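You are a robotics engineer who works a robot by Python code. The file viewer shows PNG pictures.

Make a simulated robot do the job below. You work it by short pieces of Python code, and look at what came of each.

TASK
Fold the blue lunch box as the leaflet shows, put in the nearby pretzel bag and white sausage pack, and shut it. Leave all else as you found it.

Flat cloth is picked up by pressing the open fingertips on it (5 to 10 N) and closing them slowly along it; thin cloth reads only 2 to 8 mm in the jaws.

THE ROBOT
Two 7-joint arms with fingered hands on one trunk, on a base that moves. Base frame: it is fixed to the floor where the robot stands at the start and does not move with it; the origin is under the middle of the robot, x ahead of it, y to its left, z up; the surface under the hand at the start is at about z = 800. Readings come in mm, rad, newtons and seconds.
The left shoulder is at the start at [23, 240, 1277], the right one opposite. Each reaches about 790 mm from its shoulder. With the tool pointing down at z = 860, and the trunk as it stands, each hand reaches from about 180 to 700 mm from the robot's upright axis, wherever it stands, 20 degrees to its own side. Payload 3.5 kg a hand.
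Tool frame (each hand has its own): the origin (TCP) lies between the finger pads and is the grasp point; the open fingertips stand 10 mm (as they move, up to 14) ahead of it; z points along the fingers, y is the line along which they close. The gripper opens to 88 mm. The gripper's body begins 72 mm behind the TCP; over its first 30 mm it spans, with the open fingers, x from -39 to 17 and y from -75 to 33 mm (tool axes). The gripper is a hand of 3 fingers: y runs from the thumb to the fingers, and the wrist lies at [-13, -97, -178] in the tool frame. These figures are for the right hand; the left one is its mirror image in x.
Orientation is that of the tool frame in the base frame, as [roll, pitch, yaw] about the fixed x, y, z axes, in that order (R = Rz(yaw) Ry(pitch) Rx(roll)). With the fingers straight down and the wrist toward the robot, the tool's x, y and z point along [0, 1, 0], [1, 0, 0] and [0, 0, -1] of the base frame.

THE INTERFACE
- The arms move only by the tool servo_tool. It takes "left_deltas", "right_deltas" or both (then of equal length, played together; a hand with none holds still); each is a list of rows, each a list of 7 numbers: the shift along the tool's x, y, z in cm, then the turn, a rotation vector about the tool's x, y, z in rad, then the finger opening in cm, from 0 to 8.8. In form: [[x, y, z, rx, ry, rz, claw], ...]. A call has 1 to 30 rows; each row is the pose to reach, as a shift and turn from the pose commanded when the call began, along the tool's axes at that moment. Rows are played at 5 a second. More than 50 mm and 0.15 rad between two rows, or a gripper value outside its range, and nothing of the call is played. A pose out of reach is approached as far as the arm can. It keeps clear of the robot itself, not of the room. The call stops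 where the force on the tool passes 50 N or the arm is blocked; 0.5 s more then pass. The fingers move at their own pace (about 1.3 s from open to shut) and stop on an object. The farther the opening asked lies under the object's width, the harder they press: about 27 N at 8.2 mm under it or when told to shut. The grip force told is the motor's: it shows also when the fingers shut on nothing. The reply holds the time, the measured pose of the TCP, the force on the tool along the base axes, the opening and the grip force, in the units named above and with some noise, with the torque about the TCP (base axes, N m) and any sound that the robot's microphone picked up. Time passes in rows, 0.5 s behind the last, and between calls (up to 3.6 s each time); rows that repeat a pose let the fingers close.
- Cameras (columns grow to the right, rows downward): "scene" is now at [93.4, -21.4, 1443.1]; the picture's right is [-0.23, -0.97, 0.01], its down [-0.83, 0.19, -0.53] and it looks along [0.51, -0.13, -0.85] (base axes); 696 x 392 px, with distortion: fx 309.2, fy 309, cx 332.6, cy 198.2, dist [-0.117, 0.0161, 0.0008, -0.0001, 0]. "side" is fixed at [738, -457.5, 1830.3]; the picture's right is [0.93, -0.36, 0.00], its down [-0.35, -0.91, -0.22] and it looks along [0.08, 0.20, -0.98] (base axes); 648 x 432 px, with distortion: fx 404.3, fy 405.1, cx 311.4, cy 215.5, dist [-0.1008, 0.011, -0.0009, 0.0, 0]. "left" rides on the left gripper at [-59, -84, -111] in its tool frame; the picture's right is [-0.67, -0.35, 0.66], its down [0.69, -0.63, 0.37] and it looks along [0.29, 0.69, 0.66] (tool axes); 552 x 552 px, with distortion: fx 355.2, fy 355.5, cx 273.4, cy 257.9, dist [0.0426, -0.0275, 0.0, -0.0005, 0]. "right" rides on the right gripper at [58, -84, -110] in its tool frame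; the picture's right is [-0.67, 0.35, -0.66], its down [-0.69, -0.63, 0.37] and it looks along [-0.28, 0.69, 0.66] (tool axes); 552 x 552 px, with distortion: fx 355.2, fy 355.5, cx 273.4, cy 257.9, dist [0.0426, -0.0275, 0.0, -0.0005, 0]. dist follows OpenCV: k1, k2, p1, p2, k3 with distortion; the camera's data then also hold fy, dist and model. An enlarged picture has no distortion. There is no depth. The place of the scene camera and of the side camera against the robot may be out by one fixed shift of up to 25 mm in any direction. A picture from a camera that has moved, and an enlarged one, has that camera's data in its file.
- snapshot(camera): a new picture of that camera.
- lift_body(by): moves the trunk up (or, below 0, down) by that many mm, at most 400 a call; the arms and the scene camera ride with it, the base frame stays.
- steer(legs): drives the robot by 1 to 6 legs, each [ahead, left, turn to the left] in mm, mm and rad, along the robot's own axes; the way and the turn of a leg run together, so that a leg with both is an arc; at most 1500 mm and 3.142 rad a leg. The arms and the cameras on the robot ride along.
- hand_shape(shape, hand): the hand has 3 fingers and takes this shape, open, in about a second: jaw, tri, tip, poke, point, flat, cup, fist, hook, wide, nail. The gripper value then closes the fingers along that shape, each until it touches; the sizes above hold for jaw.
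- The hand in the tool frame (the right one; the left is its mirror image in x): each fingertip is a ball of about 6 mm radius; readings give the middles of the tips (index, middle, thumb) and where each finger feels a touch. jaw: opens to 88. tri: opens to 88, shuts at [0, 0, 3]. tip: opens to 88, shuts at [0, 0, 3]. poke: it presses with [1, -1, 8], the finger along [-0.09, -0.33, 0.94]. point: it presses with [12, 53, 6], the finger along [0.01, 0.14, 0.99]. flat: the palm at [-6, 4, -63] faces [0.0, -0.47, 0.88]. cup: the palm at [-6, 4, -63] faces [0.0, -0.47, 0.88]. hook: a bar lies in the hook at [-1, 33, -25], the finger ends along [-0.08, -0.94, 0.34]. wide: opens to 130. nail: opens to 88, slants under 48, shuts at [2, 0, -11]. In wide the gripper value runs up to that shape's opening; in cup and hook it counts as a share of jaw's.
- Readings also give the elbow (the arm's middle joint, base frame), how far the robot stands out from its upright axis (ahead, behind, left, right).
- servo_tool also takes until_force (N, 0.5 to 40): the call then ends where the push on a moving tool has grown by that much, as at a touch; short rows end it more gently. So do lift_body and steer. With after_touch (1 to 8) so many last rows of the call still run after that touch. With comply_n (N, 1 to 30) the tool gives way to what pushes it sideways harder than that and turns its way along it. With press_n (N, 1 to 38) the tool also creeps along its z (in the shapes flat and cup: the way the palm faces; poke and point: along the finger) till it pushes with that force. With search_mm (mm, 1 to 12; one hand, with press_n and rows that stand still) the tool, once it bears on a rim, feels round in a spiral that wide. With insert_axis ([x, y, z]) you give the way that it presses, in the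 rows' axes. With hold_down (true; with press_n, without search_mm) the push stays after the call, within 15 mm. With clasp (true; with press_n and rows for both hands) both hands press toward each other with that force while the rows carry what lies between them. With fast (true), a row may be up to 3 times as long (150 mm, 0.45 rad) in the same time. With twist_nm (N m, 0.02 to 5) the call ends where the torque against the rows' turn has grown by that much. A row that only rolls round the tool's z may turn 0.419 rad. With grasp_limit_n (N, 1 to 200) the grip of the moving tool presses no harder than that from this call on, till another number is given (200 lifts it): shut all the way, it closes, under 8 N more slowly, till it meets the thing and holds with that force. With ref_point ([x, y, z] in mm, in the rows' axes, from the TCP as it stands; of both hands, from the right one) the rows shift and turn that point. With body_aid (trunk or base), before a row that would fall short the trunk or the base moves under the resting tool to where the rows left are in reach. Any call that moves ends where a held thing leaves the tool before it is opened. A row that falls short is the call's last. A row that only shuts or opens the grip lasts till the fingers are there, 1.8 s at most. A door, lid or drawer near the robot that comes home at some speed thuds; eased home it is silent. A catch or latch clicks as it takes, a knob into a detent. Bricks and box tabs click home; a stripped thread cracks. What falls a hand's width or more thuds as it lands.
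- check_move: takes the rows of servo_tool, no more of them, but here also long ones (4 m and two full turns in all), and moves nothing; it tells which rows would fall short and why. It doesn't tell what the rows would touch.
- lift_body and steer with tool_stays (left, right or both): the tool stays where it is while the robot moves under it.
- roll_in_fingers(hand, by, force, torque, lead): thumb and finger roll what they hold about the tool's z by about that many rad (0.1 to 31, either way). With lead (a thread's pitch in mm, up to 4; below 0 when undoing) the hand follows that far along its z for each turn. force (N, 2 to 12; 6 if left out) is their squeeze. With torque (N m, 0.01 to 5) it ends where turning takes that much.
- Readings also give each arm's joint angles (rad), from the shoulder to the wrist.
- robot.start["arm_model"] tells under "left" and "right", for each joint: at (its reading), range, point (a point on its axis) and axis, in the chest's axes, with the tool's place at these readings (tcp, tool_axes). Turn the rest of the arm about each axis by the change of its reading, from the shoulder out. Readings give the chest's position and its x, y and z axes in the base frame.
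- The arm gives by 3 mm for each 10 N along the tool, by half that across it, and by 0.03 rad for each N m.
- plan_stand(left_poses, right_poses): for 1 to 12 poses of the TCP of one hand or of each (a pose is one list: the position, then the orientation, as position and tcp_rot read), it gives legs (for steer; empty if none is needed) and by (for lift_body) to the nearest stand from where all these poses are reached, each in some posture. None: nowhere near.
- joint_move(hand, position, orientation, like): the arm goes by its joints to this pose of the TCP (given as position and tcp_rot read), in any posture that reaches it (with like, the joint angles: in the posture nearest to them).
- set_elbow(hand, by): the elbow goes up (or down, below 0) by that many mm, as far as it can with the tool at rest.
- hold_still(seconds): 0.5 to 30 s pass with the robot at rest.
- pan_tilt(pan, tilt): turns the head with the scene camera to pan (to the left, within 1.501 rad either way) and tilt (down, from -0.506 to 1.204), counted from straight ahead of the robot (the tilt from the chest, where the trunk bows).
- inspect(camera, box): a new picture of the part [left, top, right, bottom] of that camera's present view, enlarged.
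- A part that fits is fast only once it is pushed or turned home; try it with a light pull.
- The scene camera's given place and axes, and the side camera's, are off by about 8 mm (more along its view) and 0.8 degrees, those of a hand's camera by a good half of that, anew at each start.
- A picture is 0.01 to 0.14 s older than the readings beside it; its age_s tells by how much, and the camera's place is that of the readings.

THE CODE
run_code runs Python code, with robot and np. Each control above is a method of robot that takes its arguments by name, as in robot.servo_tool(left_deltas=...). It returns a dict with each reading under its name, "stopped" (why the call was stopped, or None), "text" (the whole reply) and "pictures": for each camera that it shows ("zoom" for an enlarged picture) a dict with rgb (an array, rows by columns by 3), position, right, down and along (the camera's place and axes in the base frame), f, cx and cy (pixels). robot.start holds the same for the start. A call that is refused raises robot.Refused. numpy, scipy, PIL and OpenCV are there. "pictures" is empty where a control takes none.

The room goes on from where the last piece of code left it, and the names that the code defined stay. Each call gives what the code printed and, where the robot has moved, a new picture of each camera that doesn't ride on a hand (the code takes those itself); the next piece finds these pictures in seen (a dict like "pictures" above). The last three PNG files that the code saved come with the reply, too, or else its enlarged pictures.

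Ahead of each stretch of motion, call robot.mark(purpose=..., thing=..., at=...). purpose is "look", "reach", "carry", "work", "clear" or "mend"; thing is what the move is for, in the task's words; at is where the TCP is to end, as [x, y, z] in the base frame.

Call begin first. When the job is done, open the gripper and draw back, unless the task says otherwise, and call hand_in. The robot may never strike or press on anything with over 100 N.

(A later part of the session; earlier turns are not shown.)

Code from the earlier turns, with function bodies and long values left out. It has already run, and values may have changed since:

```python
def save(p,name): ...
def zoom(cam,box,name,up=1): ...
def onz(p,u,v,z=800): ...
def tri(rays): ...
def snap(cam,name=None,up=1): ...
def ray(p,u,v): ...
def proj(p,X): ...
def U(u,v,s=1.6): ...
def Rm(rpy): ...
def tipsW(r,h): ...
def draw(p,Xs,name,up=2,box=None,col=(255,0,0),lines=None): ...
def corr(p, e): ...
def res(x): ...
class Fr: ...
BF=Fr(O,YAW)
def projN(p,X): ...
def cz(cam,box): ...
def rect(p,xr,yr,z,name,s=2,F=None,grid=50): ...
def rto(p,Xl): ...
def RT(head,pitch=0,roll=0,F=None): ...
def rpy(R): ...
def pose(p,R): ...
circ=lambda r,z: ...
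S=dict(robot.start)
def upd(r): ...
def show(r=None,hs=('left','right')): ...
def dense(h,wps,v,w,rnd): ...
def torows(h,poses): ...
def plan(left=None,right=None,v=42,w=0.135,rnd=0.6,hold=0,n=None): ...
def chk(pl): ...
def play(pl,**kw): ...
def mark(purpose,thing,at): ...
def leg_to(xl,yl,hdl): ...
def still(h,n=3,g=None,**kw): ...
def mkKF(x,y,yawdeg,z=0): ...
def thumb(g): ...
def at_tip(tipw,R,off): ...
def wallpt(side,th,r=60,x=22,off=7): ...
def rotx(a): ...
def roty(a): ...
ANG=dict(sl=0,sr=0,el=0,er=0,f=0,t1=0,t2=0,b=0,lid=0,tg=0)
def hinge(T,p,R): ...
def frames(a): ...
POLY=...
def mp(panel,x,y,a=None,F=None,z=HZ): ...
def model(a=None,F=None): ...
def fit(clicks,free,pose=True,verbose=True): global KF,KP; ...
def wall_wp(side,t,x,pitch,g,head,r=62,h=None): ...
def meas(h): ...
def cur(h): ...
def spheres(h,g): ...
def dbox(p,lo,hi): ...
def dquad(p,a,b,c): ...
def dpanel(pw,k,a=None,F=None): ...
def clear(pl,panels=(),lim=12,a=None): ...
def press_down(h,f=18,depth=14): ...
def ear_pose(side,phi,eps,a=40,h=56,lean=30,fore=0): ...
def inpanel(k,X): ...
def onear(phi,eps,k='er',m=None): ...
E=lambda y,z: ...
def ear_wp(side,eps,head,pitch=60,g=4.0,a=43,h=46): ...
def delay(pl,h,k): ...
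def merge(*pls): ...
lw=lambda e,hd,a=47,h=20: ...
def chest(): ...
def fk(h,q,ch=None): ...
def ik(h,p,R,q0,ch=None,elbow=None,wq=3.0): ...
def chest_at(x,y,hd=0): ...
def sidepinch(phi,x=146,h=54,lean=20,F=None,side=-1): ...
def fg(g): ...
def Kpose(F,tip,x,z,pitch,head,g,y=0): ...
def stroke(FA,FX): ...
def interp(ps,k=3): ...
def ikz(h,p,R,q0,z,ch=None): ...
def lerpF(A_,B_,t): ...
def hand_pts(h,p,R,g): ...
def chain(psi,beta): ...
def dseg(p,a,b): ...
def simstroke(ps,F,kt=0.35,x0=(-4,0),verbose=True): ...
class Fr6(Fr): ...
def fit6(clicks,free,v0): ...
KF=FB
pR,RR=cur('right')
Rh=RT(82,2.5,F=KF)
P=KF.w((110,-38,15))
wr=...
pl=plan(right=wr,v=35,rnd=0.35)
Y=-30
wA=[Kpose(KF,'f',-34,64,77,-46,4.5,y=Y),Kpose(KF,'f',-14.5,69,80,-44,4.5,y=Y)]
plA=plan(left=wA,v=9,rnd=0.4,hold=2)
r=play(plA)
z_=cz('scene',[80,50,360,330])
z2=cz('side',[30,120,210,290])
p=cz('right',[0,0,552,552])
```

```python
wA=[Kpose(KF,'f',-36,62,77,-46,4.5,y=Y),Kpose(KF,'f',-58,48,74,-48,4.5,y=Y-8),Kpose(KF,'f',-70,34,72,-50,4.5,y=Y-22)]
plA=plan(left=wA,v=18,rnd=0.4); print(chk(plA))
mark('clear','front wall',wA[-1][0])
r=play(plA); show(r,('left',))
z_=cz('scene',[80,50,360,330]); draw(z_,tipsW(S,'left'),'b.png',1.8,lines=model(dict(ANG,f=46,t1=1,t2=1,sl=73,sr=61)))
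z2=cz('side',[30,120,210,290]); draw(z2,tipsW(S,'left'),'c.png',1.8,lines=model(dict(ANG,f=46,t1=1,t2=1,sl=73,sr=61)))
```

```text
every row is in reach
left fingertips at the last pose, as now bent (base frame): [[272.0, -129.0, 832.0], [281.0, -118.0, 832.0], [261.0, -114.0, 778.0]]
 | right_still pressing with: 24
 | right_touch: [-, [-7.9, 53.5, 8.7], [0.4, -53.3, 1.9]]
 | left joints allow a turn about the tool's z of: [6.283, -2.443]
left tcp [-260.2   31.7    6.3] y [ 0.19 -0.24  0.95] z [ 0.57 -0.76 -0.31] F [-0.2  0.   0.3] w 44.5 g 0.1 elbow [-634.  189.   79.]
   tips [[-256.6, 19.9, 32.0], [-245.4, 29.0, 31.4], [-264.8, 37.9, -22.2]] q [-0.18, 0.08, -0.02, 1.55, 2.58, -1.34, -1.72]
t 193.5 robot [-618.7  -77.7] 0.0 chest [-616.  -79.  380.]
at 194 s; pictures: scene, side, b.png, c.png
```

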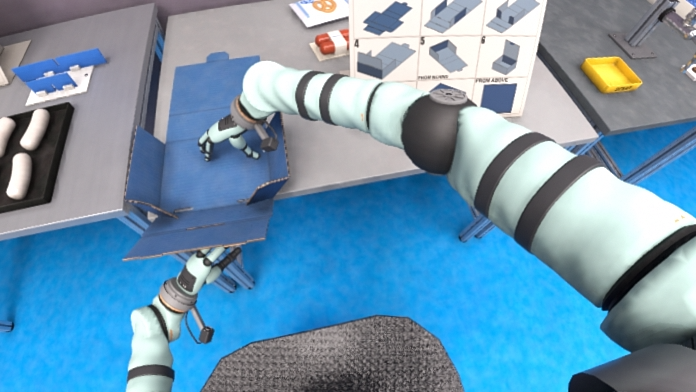

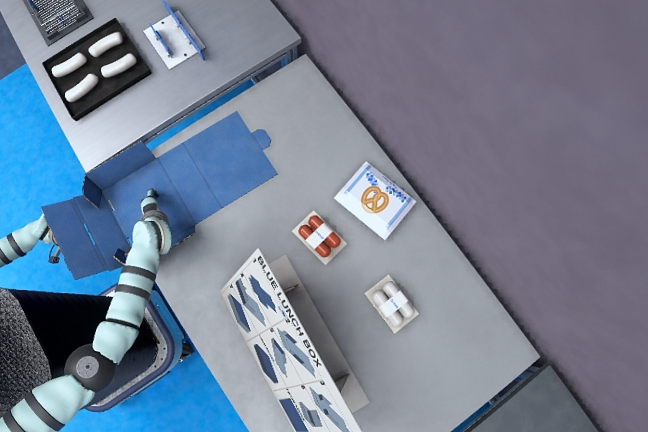

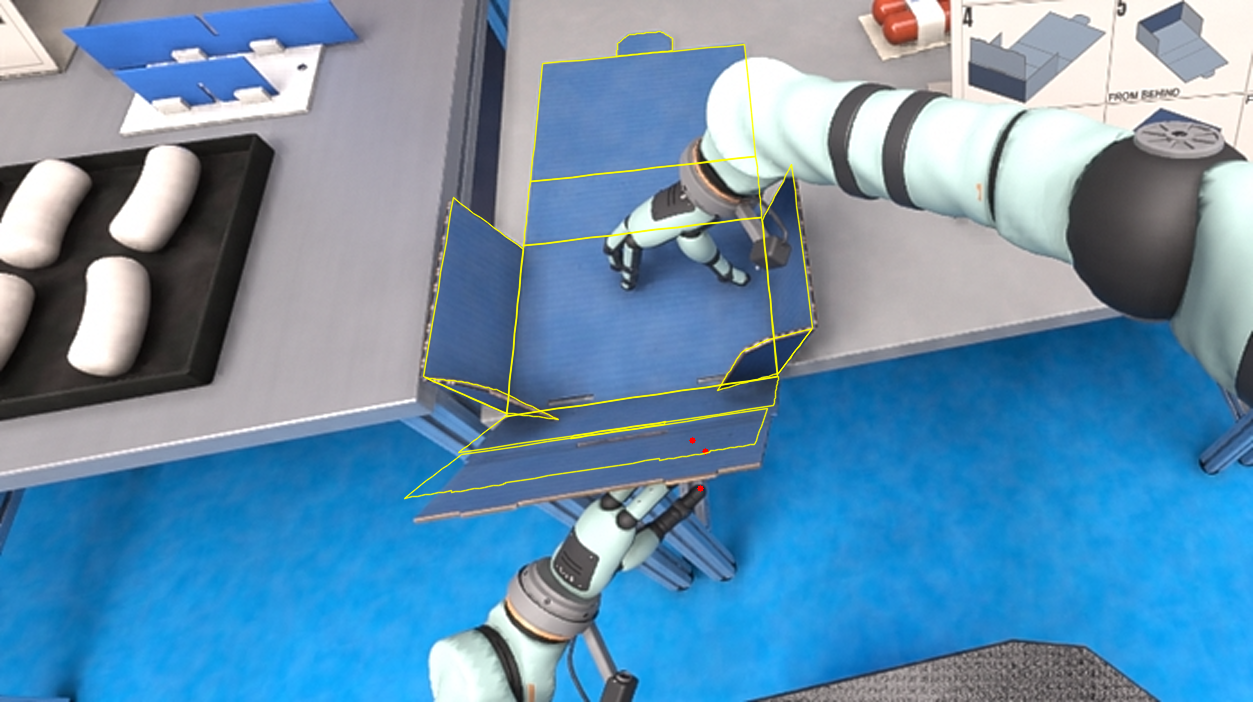

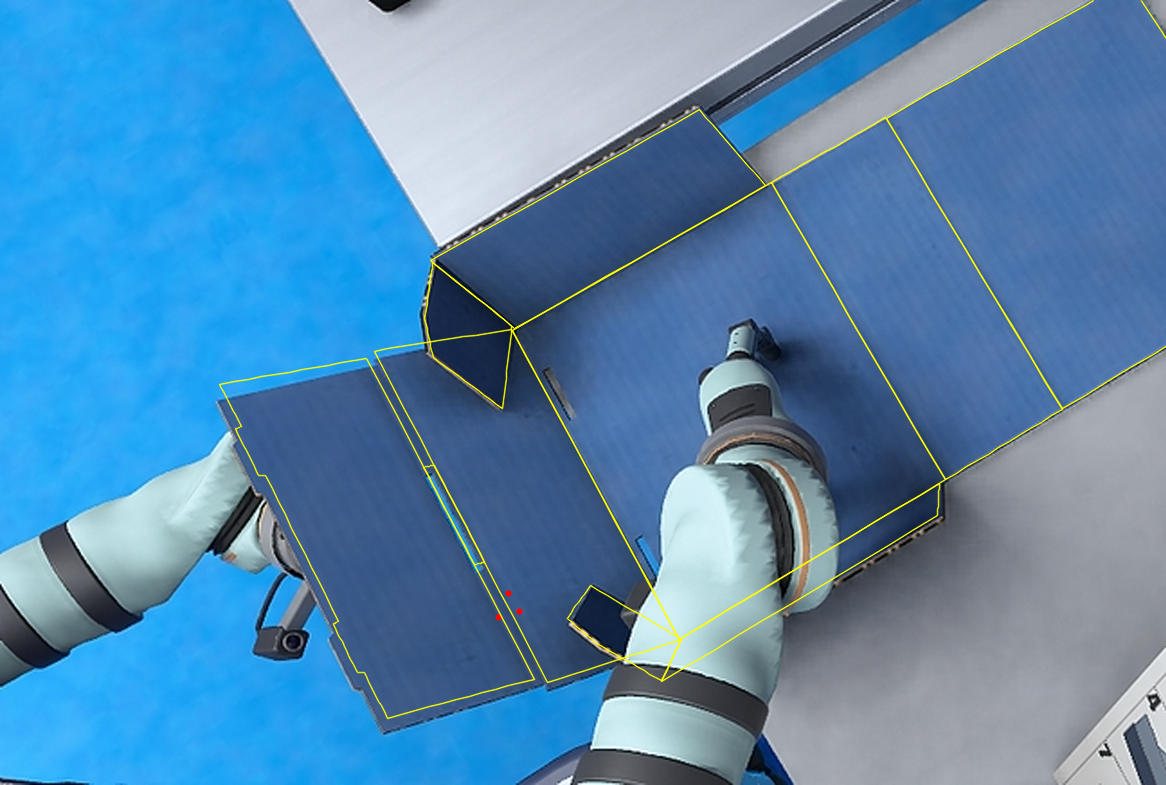

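```python
ANG.update(f=41,t1=1,t2=1,sl=72,sr=59)
fit([(z_,1.8,[('t2',-162,105.6,414,520),('t2',-162,-105.6,761,465),('sr',0.5,-189.5,816,330),('sr',173,-189.5,796,167)]),(z2,1.8,[('t2',-162,105.6,218,403),('t2',-162,-105.6,386,733),('f',-80.3,-112.7,547,688),('sr',173,-189.5,944,520),('sl',173,189.5,697,107)])],['sl','sr','f','t2'],pose=False)
pR,RR=cur('right'); XP=116
Pg,Rg=sidepinch(ANG['sr'],x=XP,h=52,lean=8)
wr=[(pR+[0,0,55],RR,7.0),(KF.w((112,-95,125)),RT(86,12,F=KF),5.0),(Pg-Rg[:,2]*58,Rg,4.0),(Pg,Rg,3.0,20)]
pl=plan(right=wr,v=35,rnd=0.35); clear(pl,('sr','er','t2')); print(chk(pl))
FX=mkKF(-183.5,110.6,0)
print(chk({'right':pl['right']+[(*sidepinch(ANG['sr']+(90-ANG['sr'])*t,x=XP,h=52,lean=8,F=lerpF(KF,FX,t)),0.) for t in np.linspace(.125,1,8)]}))
```

```text
pose [-180.5   71.9   -2.6] {'sl': 71.1, 'sr': 57.7, 'el': 67.8, 'er': 67.7, 'f': 45.7, 't1': 1.0, 't2': -11.1, 'b': 0.0, 'lid': 0.0, 'tg': 0.0} 
res [-0.4  0.8 -1.4  1.2  1.1 -1.5 -0.3 -1.1 -1.3 -1.9 -3.  -1.5 -0.  -3.7 -1.5  0.8  0.5 -0.2]
right 11 rows; near: {'mid-table': (11.5, 0), 'thumb-table': (6.6, 0)}
every row is in reach
right fingertips at the last pose, as now bent (base frame): [[462.0, -138.0, 868.0], [475.0, -134.0, 871.0], [483.0, -224.0, 820.0]]
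every row is in reach
right fingertips at the last pose, as now bent (base frame): [[445.0, -61.0, 849.0], [458.0, -56.0, 851.0], [473.0, -158.0, 857.0]]
at 194 s; pictures: scene, side
```

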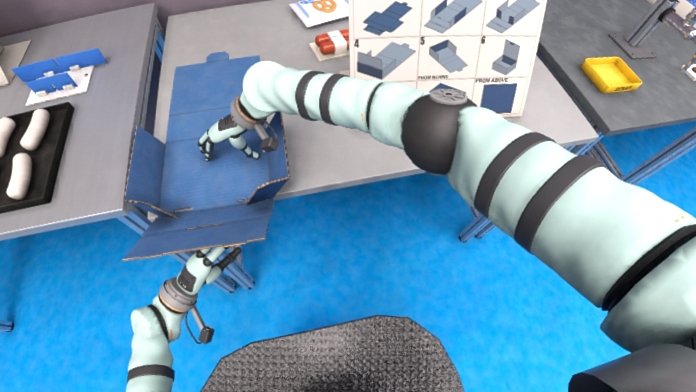

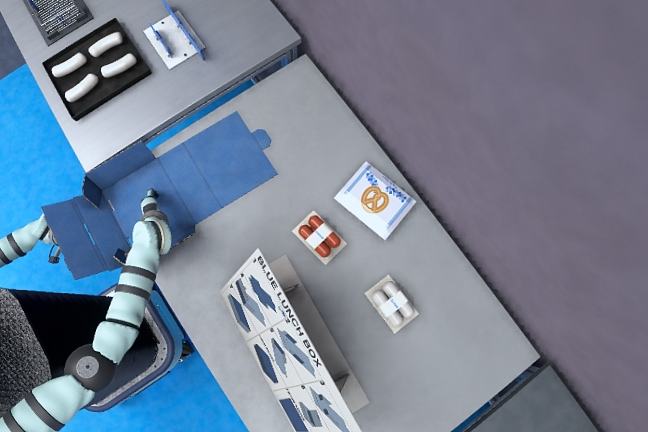

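```python
ANG.update(f=41,t1=0,t2=0)
mark('reach','right side wall',Pg)
r=play(pl); r=still('right',3,g=0.0,grasp_limit_n=200); show(r,('right',))
F0=KF; s0=ANG['sr']
wps=[(*sidepinch(s0+(90-s0)*t,x=XP,h=52,lean=8,F=lerpF(F0,FX,t)),0.) for t in(.25,.5,.75,1)]
mark('work','both side walls upright',wps[-1][0])
pl=plan(right=wps,v=7,rnd=0.3,hold=2)
r=play(pl); show(r)
KF=FX; KP=[-183.5,110.6,0]; ANG.update(sl=90,sr=90,el=85,er=85)
z_=cz('scene',[80,50,360,330]); draw(z_,tipsW(S,'right'),'b.png',1.8,lines=model())
z2=cz('side',[30,110,210,280]); draw(z2,tipsW(S,'right'),'c.png',1.8,lines=model())
```

```text
| left_mean force: [-0.12, -0.08, 0.16]
 | right_mean force: [-0.03, -0.08, 0.37]
 | right_touch: [[5.7, 0.9, 2.8], [-7.1, 0.5, 2.0], [1.4, -2.1, 1.5]]
 | right joints allow a turn about the tool's z of: [0.524, -1.047]
right tcp [-69.4 -75.9  45.2] y [0.05 0.85 0.52] z [ 0.15  0.51 -0.85] F [0.6 1.  1.3] w 0.0 g 26.6 elbow [-331. -397.  201.]
   tips [[-73.5, -70.4, 44.6], [-61.8, -72.2, 46.1], [-69.9, -79.1, 40.6]] q [0.9, 0.48, -0.83, 1.12, 2.31, -0.92, -1.25]
t 199.0 robot [-618.6  -77.8] 0.0 chest [-612.  -78.  380.]
 | left_mean force: [-0.37, -0.28, -0.29]
 | left_touch: [-, [13.8, 51.7, -29.0], -]
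 | right_mean force: [0.98, -1.22, -0.14]
 | right_touch: [[4.6, 0.1, 2.1], [-9.9, -0.3, 3.0], [-0.2, -3.3, 2.1]]
 | right joints allow a turn about the tool's z of: [0.349, -0.524]
left tcp [-259.8   33.4    5.3] y [ 0.19 -0.24  0.95] z [ 0.57 -0.76 -0.31] F [-0.1 -0.3 -0.4] w 44.5 g 0.1 elbow [-638.  186.   80.]
   tips [[-256.1, 21.6, 31.0], [-244.9, 30.7, 30.4], [-264.5, 39.6, -23.2]] q [-0.18, 0.08, -0.02, 1.55, 2.58, -1.34, -1.72]
right tcp [-69.2  -1.5  56.1] y [-0.  1.  0.] z [ 0.14  0.   -0.99] F [ 0.9 -1.5 -0.7] w 0.0 g 26.9 elbow [-269. -310.  299.]
   tips [[-73.4, 1.6, 52.6], [-59.3, 2.8, 55.5], [-69.3, -7.1, 54.1]] q [1.35, 0.32, -1.3, 1.03, 1.93, -0.92, -0.58]
t 202.1 robot [-618.6  -77.8] 0.0 chest [-613.  -78.  381.]
at 202 s; pictures: scene, side, b.png, c.png
```

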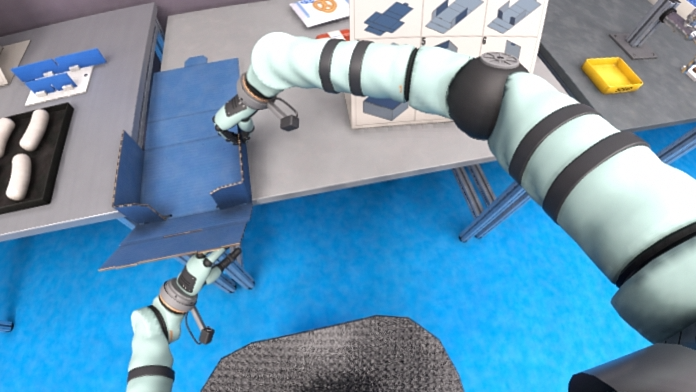

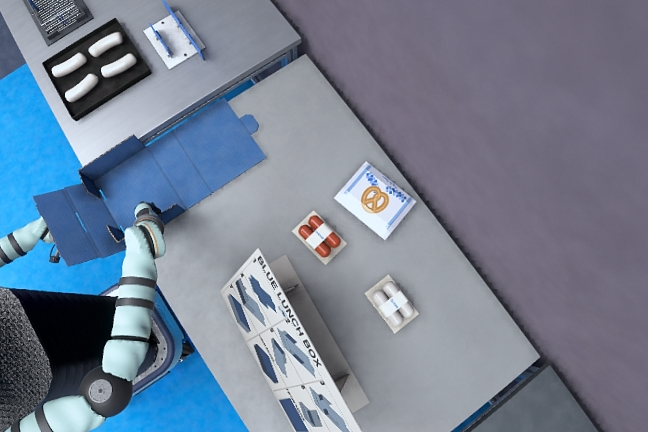

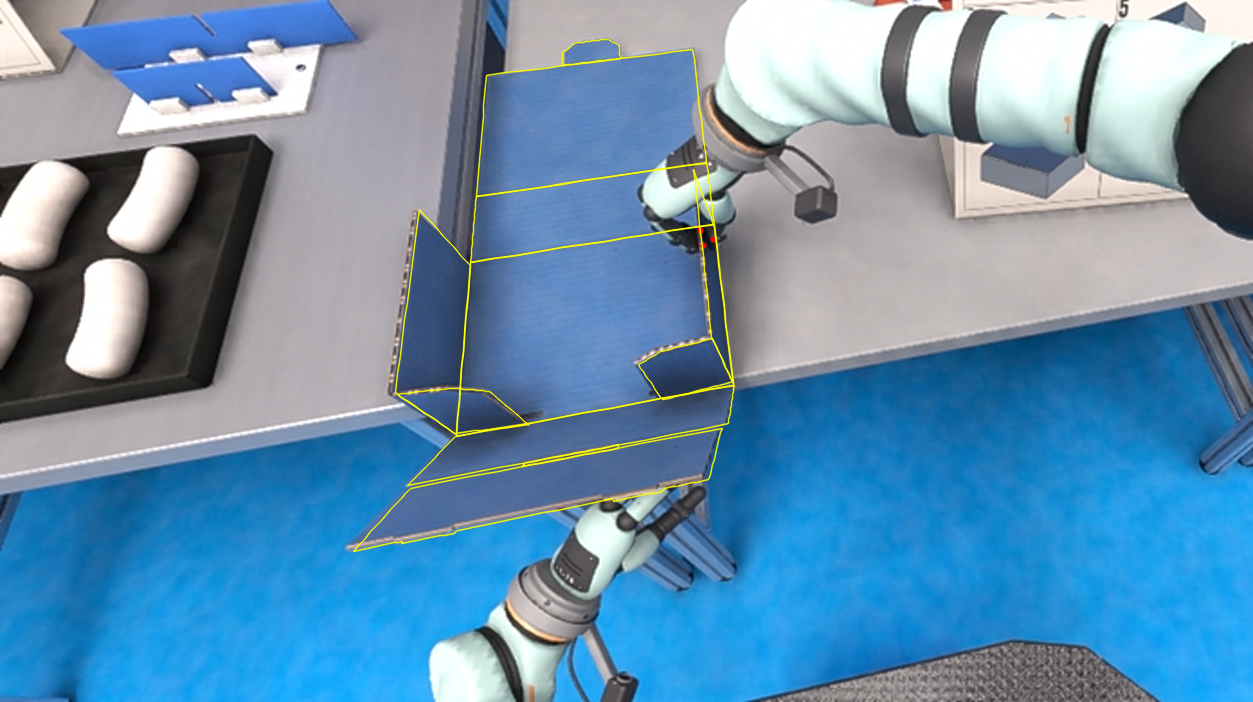

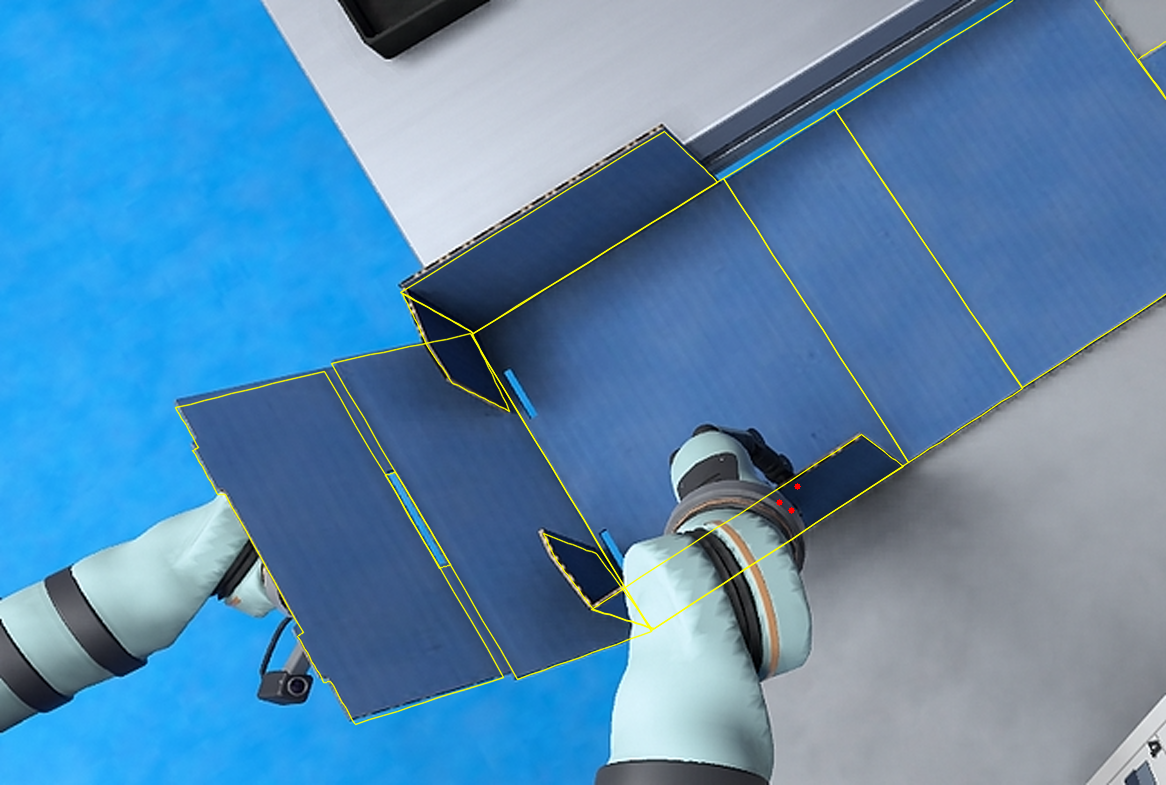

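```python
print(ANG); print(KP)
p1=cz('scene',[80,50,360,330]); p2=cz('side',[30,110,210,280])
```

```text
{'sl': 90, 'sr': 90, 'el': 85, 'er': 85, 'f': 41, 't1': 0, 't2': 0, 'b': 0, 'lid': 0, 'tg': 0}
[-183.5, 110.6, 0]
at 202 s; pictures: 261_zoom.png, 262_zoom.png
```

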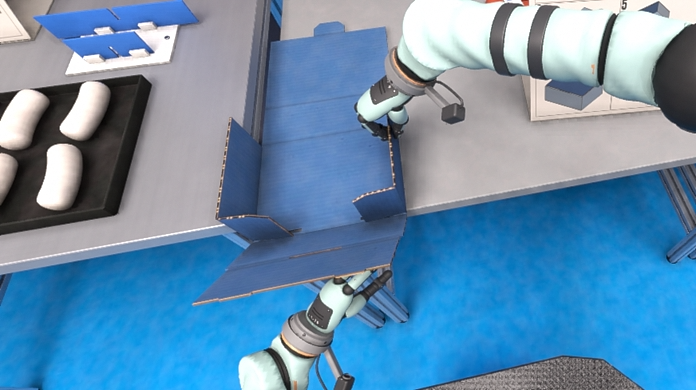

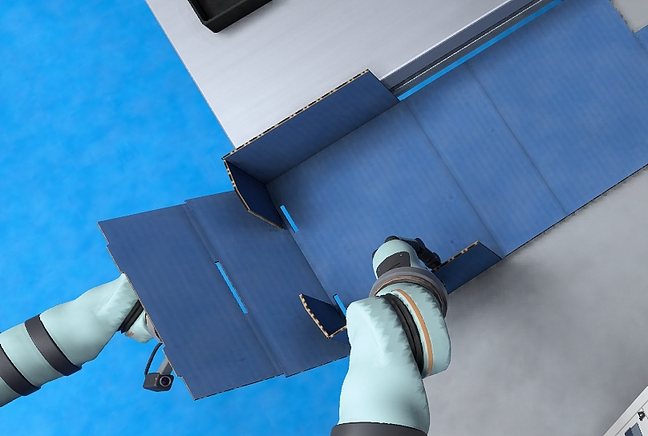

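```python
print(POLY)
show()
draw(p1,[],'a.png',2,lines=model()); draw(p2,[],'b.png',2,lines=model())
```

```text
{'base': [(-1.5, 112), (177, 112), (177, -112), (-1.5, -112)], 'sl': [(0.5, 112), (0.5, 189.5), (173, 189.5), (173, 112)], 'el': [(0.5, 115), (-58, 115), (-58, 177.3), (-38.3, 187.6), (0.5, 187.6)], 'f': [(-1.5, 112.7), (-80.3, 112.7), (-80.3, -112.7), (-1.5, -112.7)], 't1': [(-80.3, 33), (-86, 33), (-86, -33), (-80.3, -33)], 't2': [(-86, 108.5), (-162, 105.6), (-162, 78), (-165, 77), (-165, 47), (-162, 46), (-162, -46), (-165, -47), (-165, -77), (-162, -78), (-162, -105.6), (-86, -108.5)], 'b': [(177, 112), (258, 112), (258, -112), (177, -112)], 'lid': [(258, 111.5), (434, 111.5), (434, -111.5), (258, -111.5)], 'tg': [(434.5, 31), (456, 31), (470, 18), (470, -18), (456, -31), (434.5, -31)], 'sr': [(0.5, -112), (0.5, -189.5), (173, -189.5), (173, -112)], 'er': [(0.5, -115), (-58, -115), (-58, -177.3), (-38.3, -187.6), (0.5, -187.6)]}
left tcp [-259.8   33.4    5.3] y [ 0.19 -0.24  0.95] z [ 0.57 -0.76 -0.31] F [-0.1 -0.3 -0.4] w 44.5 g 0.1 elbow [-638.  186.   80.]
   tips [[-256.1, 21.6, 31.0], [-244.9, 30.7, 30.4], [-264.5, 39.6, -23.2]] q [-0.18, 0.08, -0.02, 1.55, 2.58, -1.34, -1.72]
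right tcp [-69.2  -1.5  56.1] y [-0.  1.  0.] z [ 0.14  0.   -0.99] F [ 0.9 -1.5 -0.7] w 0.0 g 26.9 elbow [-269. -310.  299.]
   tips [[-73.4, 1.6, 52.6], [-59.3, 2.8, 55.5], [-69.3, -7.1, 54.1]] q [1.35, 0.32, -1.3, 1.03, 1.93, -0.92, -0.58]
t 202.1 robot [-618.6  -77.8] 0.0 chest [-613.  -78.  381.]
at 202 s; pictures: a.png, b.png
```

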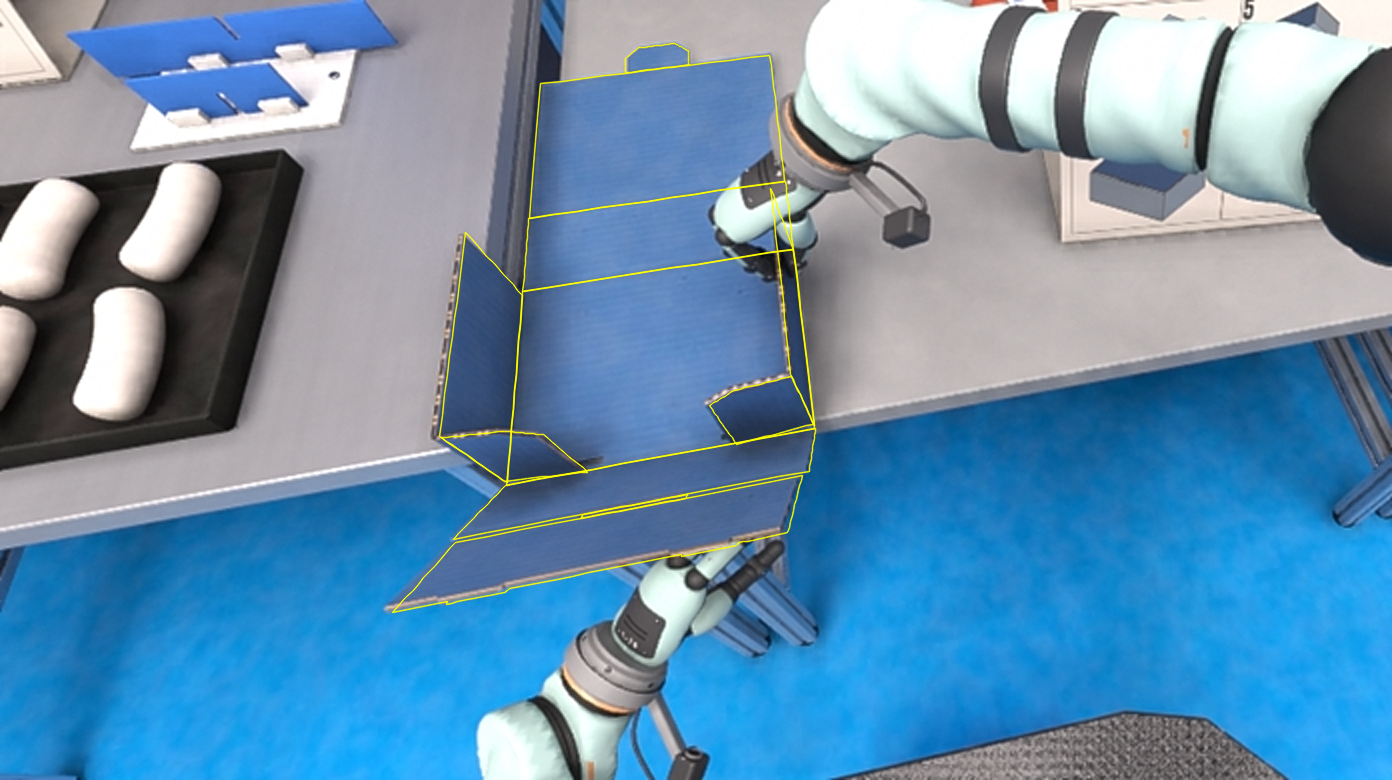

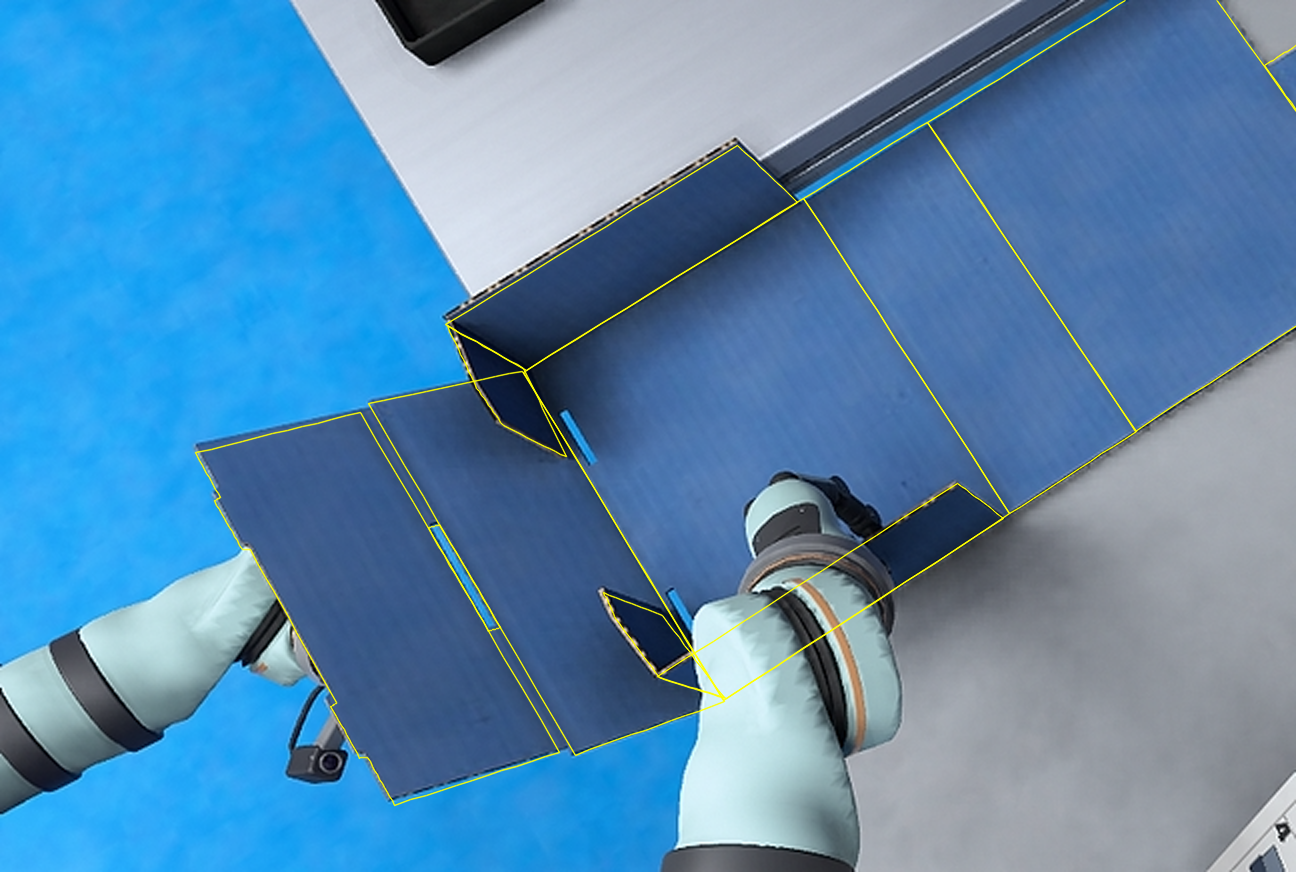

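```python
p,R=cur('right'); tgt=p+BF.R@np.array([0,2.0,-2.0])
mark('work','blue lunch box: hold it down by its right side wall',tgt)
r=play(plan(right=[(tgt,R)],v=4)); show(r,('right',))
r=still('right',5,press_n=16,hold_down=True); show(r)
p1=cz('scene',[80,50,360,330]); p2=cz('side',[30,110,210,280])
draw(p1,[],'a.png',2,lines=model()); draw(p2,[],'b.png',2,lines=model())
```

```text
| left_touch: [-, [13.9, 51.1, -29.5], -]
 | right_touch: [[5.1, -0.4, 3.6], [-9.9, -0.1, 3.0], [-0.1, -3.1, 1.9]]
 | right joints allow a turn about the tool's z of: [0.349, -0.524]
right tcp [-71.4   0.2  53.7] y [0. 1. 0.] z [ 0.14 -0.   -0.99] F [ 0.9 -2.2  0.8] w 0.0 g 26.9 elbow [-268. -309.  297.]
   tips [[-75.5, 3.4, 50.2], [-61.4, 4.5, 53.1], [-71.5, -5.4, 51.7]] q [1.35, 0.32, -1.3, 1.02, 1.93, -0.92, -0.59]
t 202.7 robot [-618.6  -77.8] 0.0 chest [-613.  -79.  381.]
 | left_mean force: [-0.62, -0.08, -0.08]
 | right_mean force: [0.83, -2.1, 12.61]
 | right_still pressing with: 16
 | right_touch: [[5.4, -0.1, 3.2], [-9.8, -0.6, 2.0], [0.0, -2.9, 2.3]]
 | right joints allow a turn about the tool's z of: [0.349, -0.349]
left tcp [-260.5   32.5    5.1] y [ 0.19 -0.24  0.95] z [ 0.57 -0.76 -0.31] F [-0.4 -0.1  0.4] w 44.3 g 0.2 elbow [-636.  189.   80.]
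   tips [[-256.9, 20.7, 30.8], [-244.9, 29.0, 31.4], [-265.2, 38.7, -23.4]] q [-0.18, 0.08, -0.01, 1.54, 2.58, -1.34, -1.72]
right tcp [-68.3   1.2  46. ] y [0.   1.   0.01] z [ 0.14  0.01 -0.99] F [ 0.1 -2.4 17.5] w 0.0 g 27.5 elbow [-269. -306.  297.]
   tips [[-72.7, 3.9, 47.7], [-58.6, 5.1, 50.7], [-68.7, -4.8, 49.1]] q [1.34, 0.3, -1.29, 0.99, 1.93, -0.92, -0.61]
t 203.8 robot [-618.6  -77.8] 0.0 chest [-616.  -78.  380.]
at 204 s; pictures: scene, side, a.png, b.png
```

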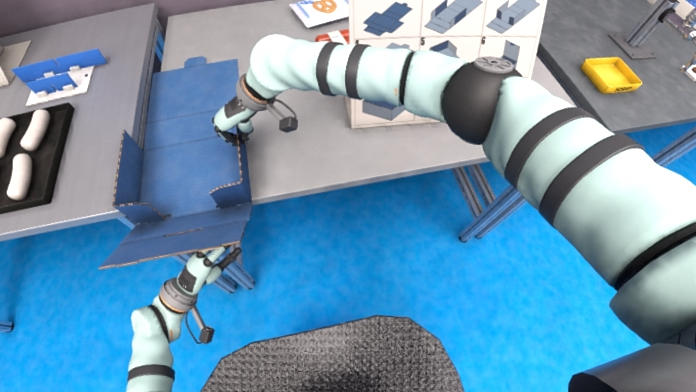

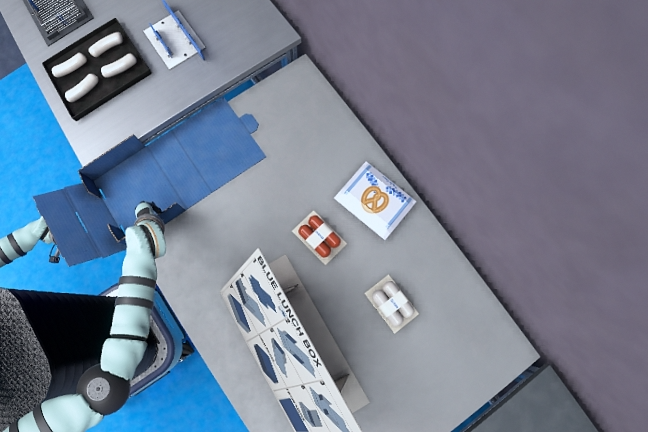

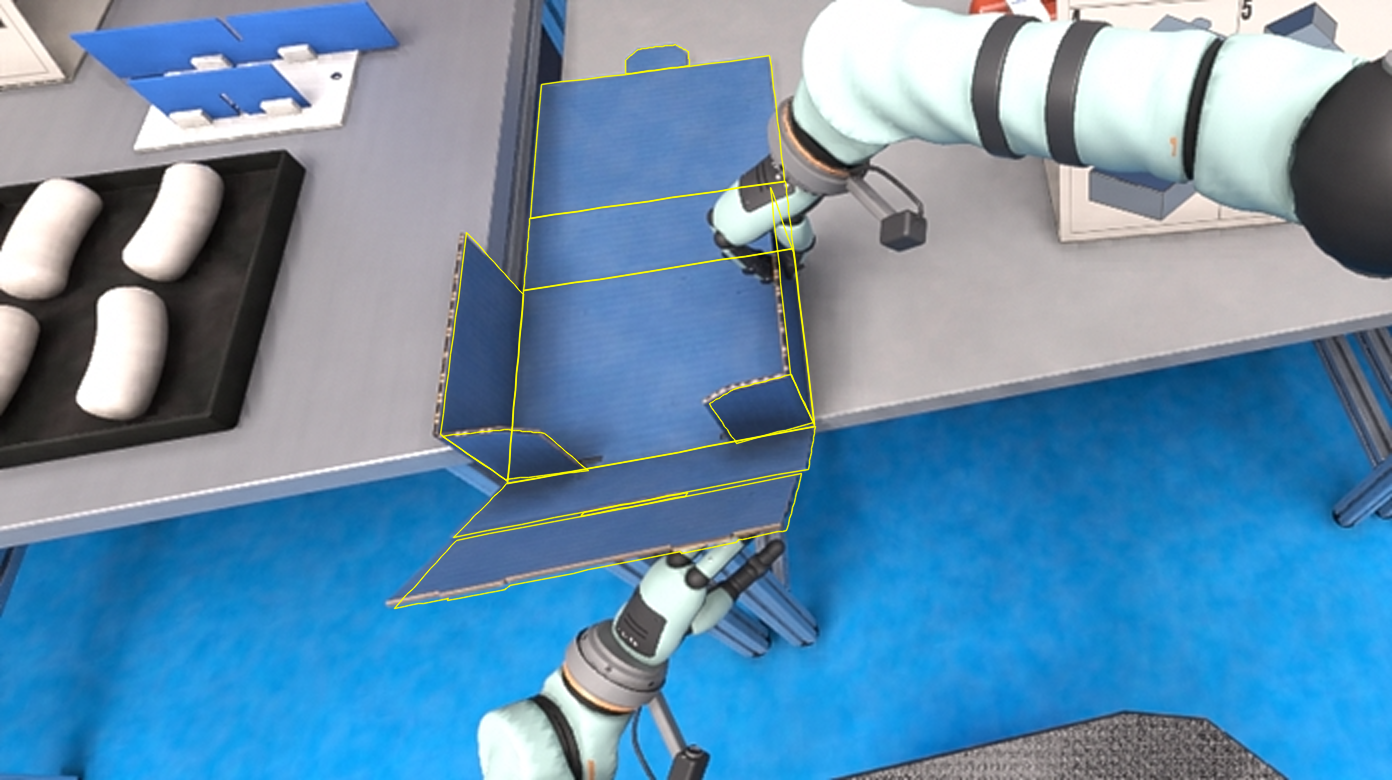

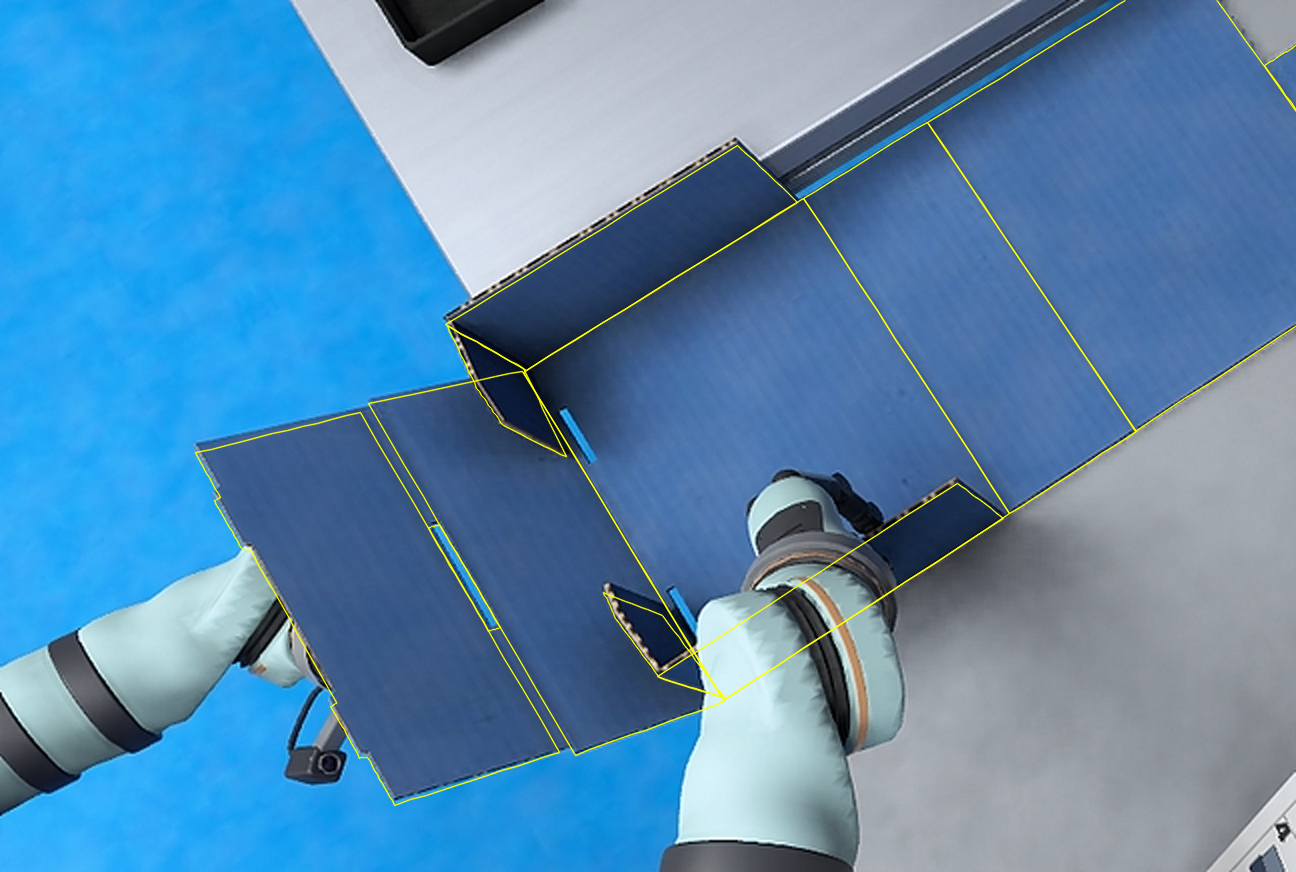

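```python
F=FX
W1=[Kpose(F,'f',-52,53,74,-49,4.5,y=-80),Kpose(F,'f',-34,64,77,-46,4.5,y=-76),Kpose(F,'f',-18,76,84,-44,4.5,y=-70),Kpose(F,'t',-14,32,85,-43,5,y=-58),Kpose(F,'t',-11,48,82,-42,6.5,y=-55)]
W2=[Kpose(F,'t',-9.5,50,55,-36,7.6,y=-55),Kpose(F,'t',-9.5,45,35,-24,6.8,y=-55),Kpose(F,'t',-9.5,36,17,-10,4.8,y=-55),Kpose(F,'t',-9.5,32,0,0,2.5,y=-55)]
for w in W1+W2:
    p,R,g=w; print('thumb',F.l(p+R@thumb(g)).round(0),'idx',F.l(p+R@(fg(g)+[-5,0,0])).round(0),'mid',F.l(p+R@(fg(g)+[9,0,0])).round(0),'wrist',BF.l(p+R@np.array([13,-97,-178])).round(0))
pl=plan(left=W1+W2,v=14,w=0.1)
print(len(pl['left'])); print(chk(pl)); clear(pl,panels=('sr','er','el','sl'))
log=simstroke(pl['left'],F,x0=(41,0))
```

```text
thumb [-63. -68.  -2.] idx [-56. -83.  53.] mid [-45. -74.  53.] wrist [-362.  196.  -18.]
thumb [-43. -66.   9.] idx [-38. -79.  64.] mid [-28. -70.  64.] wrist [-350.  190.  -18.]
thumb [-23. -66.  19.] idx [-21. -74.  76.] mid [-12. -64.  76.] wrist [-331.  184.  -30.]
thumb [-14. -58.  32.] idx [-13. -66.  94.] mid [ -4. -55.  94.] wrist [-324.  188.  -18.]
thumb [-11. -55.  48.] idx [ -6. -66. 124.] mid [  3. -56. 124.] wrist [-324.  190.   15.]
thumb [-10. -55.  50.] idx [ 29. -89. 122.] mid [ 37. -78. 122.] wrist [-329.  171.  110.]
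thumb [-10. -55.  45.] idx [ 49. -86.  90.] mid [ 54. -74.  90.] wrist [-325.  128.  160.]
thumb [-10. -55.  36.] idx [ 46. -70.  53.] mid [ 49. -56.  53.] wrist [-306.   89.  189.]
thumb [-10. -55.  32.] idx [ 28. -60.  31.] mid [ 27. -46.  31.] wrist [-272.   69.  212.]
26
every row is in reach
left fingertips at the last pose, as now bent (base frame): [[372.0, -73.0, 833.0], [370.0, -59.0, 833.0], [316.0, -82.0, 834.0]]
left 26 rows; near: {'mid-er': (-0.3, 5), 'idx-er': (10.3, 5), 'thumb-er': (-2.9, 25), 'thumb2-er': (2.7, 25), 'thenar-er': (7.7, 25)}
(0, 39, 9, [('mid', 'f', np.float64(0.85)), ('fing', 'i', np.float64(0.2))])
(1, 50, 0, [('mid', 'f', np.float64(0.84))])
(2, 62, 0, [('mid', 'f', np.float64(0.84))])
(3, 73, 0, [('mid', 'f', np.float64(0.85))])
(4, 82, 0, [('mid', 'f', np.float64(0.91))])
(5, 89, 0, [('mid', 'f', np.float64(1.0))])
(6, 90, 31, [('mid', 'i', np.float64(0.05))])
(7, 85, 38, [('mid', 'i', np.float64(0.31)), ('thumb', 'f', np.float64(0.5))])
(8, 88, 26, [('mid', 'i', np.float64(0.48)), ('thumb', 'f', np.float64(0.57))])
(9, 89, 31, [('mid', 'i', np.float64(0.53)), ('thumb', 'f', np.float64(0.59))])
(10, 89, 37, [('mid', 'i', np.float64(0.56)), ('thumb', 'f', np.float64(0.59))])
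(11, 89, 43, [('mid', 'i', np.float64(0.6)), ('thumb', 'f', np.float64(0.6))])
(12, 90, 50, [('mid', 'i', np.float64(0.64)), ('thumb', 'f', np.float64(0.61))])
(13, 89, 57, [('mid', 'i', np.float64(0.67)), ('thumb', 'f', np.float64(0.61))])
(14, 89, 67, [('mid', 'i', np.float64(0.66)), ('thumb', 'f', np.float64(0.6))])
(15, 89, 76, [('mid', 'i', np.float64(0.66)), ('thumb', 'f', np.float64(0.59))])
(16, 89, 85, [('mid', 'i', np.float64(0.67)), ('thumb', 'f', np.float64(0.57))])
(17, 89, 94, [('mid', 'i', np.float64(0.69)), ('thumb', 'f', np.float64(0.56))])
(18, 89, 104, [('idx', 'i', np.float64(0.62)), ('thumb', 'f', np.float64(0.54))])
(19, 88, 115, [('idx', 'i', np.float64(0.64)), ('thumb', 'f', np.float64(0.51))])
(20, 88, 124, [('idx', 'i', np.float64(0.65)), ('thumb', 'f', np.float64(0.48))])
(21, 89, 133, [('idx', 'i', np.float64(0.68)), ('thumb', 'f', np.float64(0.45))])
(22, 89, 142, [('idx', 'i', np.float64(0.68)), ('thumb', 'f', np.float64(0.44))])
(23, 89, 150, [('idx', 'i', np.float64(0.69)), ('thumb', 'f', np.float64(0.43))])
(24, 89, 158, [('mid', 'i', np.float64(0.71)), ('thumb', 'f', np.float64(0.41))])
(25, 90, 163, [('mid', 'i', np.float64(0.72)), ('thumb', 'f', np.float64(0.4))])
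at 204 s; pictures: scene, side
```

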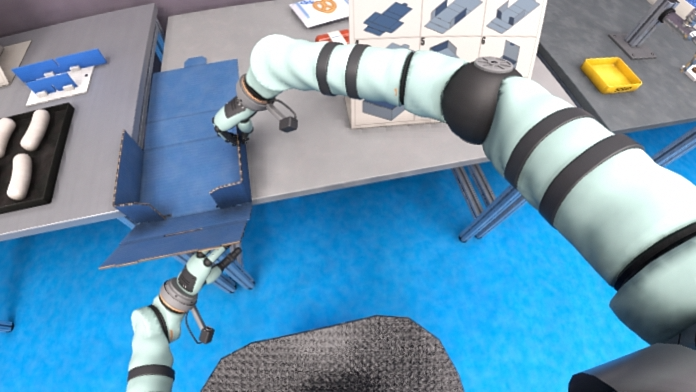

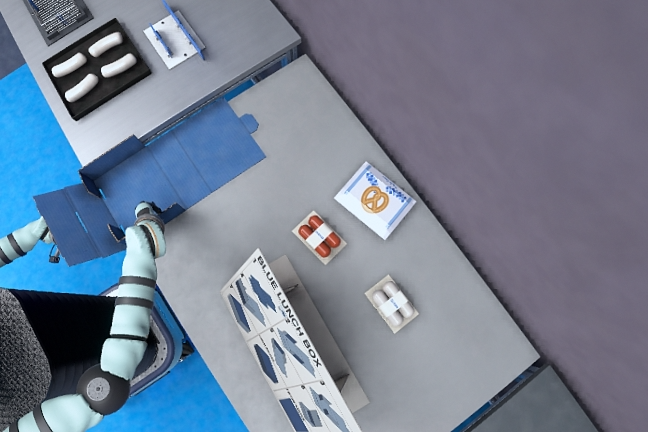

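```python
W1=[Kpose(F,'f',-52,53,74,-49,4.5,y=-80),Kpose(F,'f',-35,65,78,-46,4.5,y=-76),Kpose(F,'f',-23,80,84,-44,4.6,y=-70),Kpose(F,'f',-18,100,86,-43,5.2,y=-66),Kpose(F,'f',-13,124,84,-42,6.5,y=-62),Kpose(F,'t',-10.5,52,72,-40,7.2,y=-50)]
W2=[Kpose(F,'t',-9.5,51,55,-35,7.6,y=-50),Kpose(F,'t',-9.5,45,35,-24,6.8,y=-52),Kpose(F,'t',-9.5,36,17,-10,4.8,y=-54),Kpose(F,'t',-9.5,32,0,0,2.5,y=-55)]
for w in W1+W2:
    p,R,g=w; print('thumb',F.l(p+R@thumb(g)).round(0),'idx',F.l(p+R@(fg(g)+[-5,0,0])).round(0),'mid',F.l(p+R@(fg(g)+[9,0,0])).round(0),'wrist',BF.l(p+R@np.array([13,-97,-178])).round(0))
pl=plan(left=W1+W2,v=14,w=0.1,rnd=0.3)
print(len(pl['left'])); print(chk(pl)); clear(pl,panels=('sr','er','el','sl'))
log=simstroke(pl['left'],F,x0=(41,0))
```

```text
thumb [-63. -68.  -2.] idx [-56. -83.  53.] mid [-45. -74.  53.] wrist [-362.  196.  -18.]
thumb [-44. -67.   9.] idx [-39. -79.  65.] mid [-29. -70.  65.] wrist [-350.  189.  -20.]
thumb [-28. -65.  22.] idx [-26. -74.  80.] mid [-17. -64.  80.] wrist [-336.  184.  -26.]
thumb [-22. -63.  36.] idx [-21. -70. 100.] mid [-12. -59. 100.] wrist [-331.  183.  -16.]
thumb [-19. -56.  47.] idx [-16. -66. 124.] mid [ -7. -55. 124.] wrist [-332.  188.    8.]
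thumb [-10. -50.  52.] idx [  7. -71. 132.] mid [ 16. -60. 132.] wrist [-330.  192.   55.]
thumb [-10. -50.  51.] idx [ 29. -83. 123.] mid [ 37. -72. 123.] wrist [-331.  173.  111.]
thumb [ -9. -52.  45.] idx [ 49. -83.  90.] mid [ 54. -71.  90.] wrist [-325.  131.  160.]
thumb [-10. -54.  36.] idx [ 46. -69.  53.] mid [ 49. -55.  53.] wrist [-306.   90.  189.]
thumb [-10. -55.  32.] idx [ 28. -60.  31.] mid [ 27. -46.  31.] wrist [-272.   69.  212.]
26
every row is in reach
left fingertips at the last pose, as now bent (base frame): [[372.0, -73.0, 833.0], [370.0, -59.0, 833.0], [316.0, -82.0, 834.0]]
left 26 rows; near: {'mid-er': (6.7, 5), 'thumb-er': (-2.9, 25), 'thumb2-er': (2.7, 25), 'thenar-er': (7.7, 25)}
(0, 39, 9, [('mid', 'f', np.float64(0.85)), ('fing', 'i', np.float64(0.2))])
(1, 50, 0, [('mid', 'f', np.float64(0.84))])
(2, 61, 0, [('mid', 'f', np.float64(0.85))])
(3, 72, 0, [('mid', 'f', np.float64(0.87))])
(4, 80, 0, [('mid', 'f', np.float64(0.95))])
(5, 86, 9, [('mid', 'i', np.float64(0.0))])
(6, 78, 55, [('mid', 'i', np.float64(0.21))])
(7, 77, 44, [('mid', 'i', np.float64(0.46)), ('thumb', 'f', np.float64(0.59))])
(8, 81, 35, [('mid', 'i', np.float64(0.57)), ('thumb', 'f', np.float64(0.63))])
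(9, 86, 33, [('mid', 'i', np.float64(0.62)), ('thumb', 'f', np.float64(0.64))])
(10, 89, 35, [('mid', 'i', np.float64(0.65)), ('thumb', 'f', np.float64(0.65))])
(11, 89, 41, [('mid', 'i', np.float64(0.66)), ('thumb', 'f', np.float64(0.64))])
(12, 89, 48, [('mid', 'i', np.float64(0.67)), ('thumb', 'f', np.float64(0.64))])
(13, 90, 56, [('mid', 'i', np.float64(0.68)), ('thumb', 'f', np.float64(0.63))])
(14, 89, 66, [('mid', 'i', np.float64(0.67)), ('thumb', 'f', np.float64(0.61))])
(15, 89, 76, [('mid', 'i', np.float64(0.67)), ('thumb', 'f', np.float64(0.59))])
(16, 89, 85, [('mid', 'i', np.float64(0.68)), ('thumb', 'f', np.float64(0.58))])
(17, 89, 94, [('mid', 'i', np.float64(0.69)), ('thumb', 'f', np.float64(0.56))])
(18, 89, 105, [('idx', 'i', np.float64(0.62)), ('thumb', 'f', np.float64(0.54))])
(19, 88, 115, [('idx', 'i', np.float64(0.64)), ('thumb', 'f', np.float64(0.51))])
(20, 89, 125, [('idx', 'i', np.float64(0.65)), ('thumb', 'f', np.float64(0.48))])
(21, 89, 133, [('idx', 'i', np.float64(0.67)), ('thumb', 'f', np.float64(0.45))])
(22, 89, 142, [('idx', 'i', np.float64(0.68)), ('thumb', 'f', np.float64(0.44))])
(23, 89, 150, [('idx', 'i', np.float64(0.69)), ('thumb', 'f', np.float64(0.43))])
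(24, 89, 159, [('mid', 'i', np.float64(0.71)), ('thumb', 'f', np.float64(0.41))])
(25, 90, 163, [('mid', 'i', np.float64(0.72)), ('thumb', 'f', np.float64(0.4))])
at 204 s; pictures: scene, side
```

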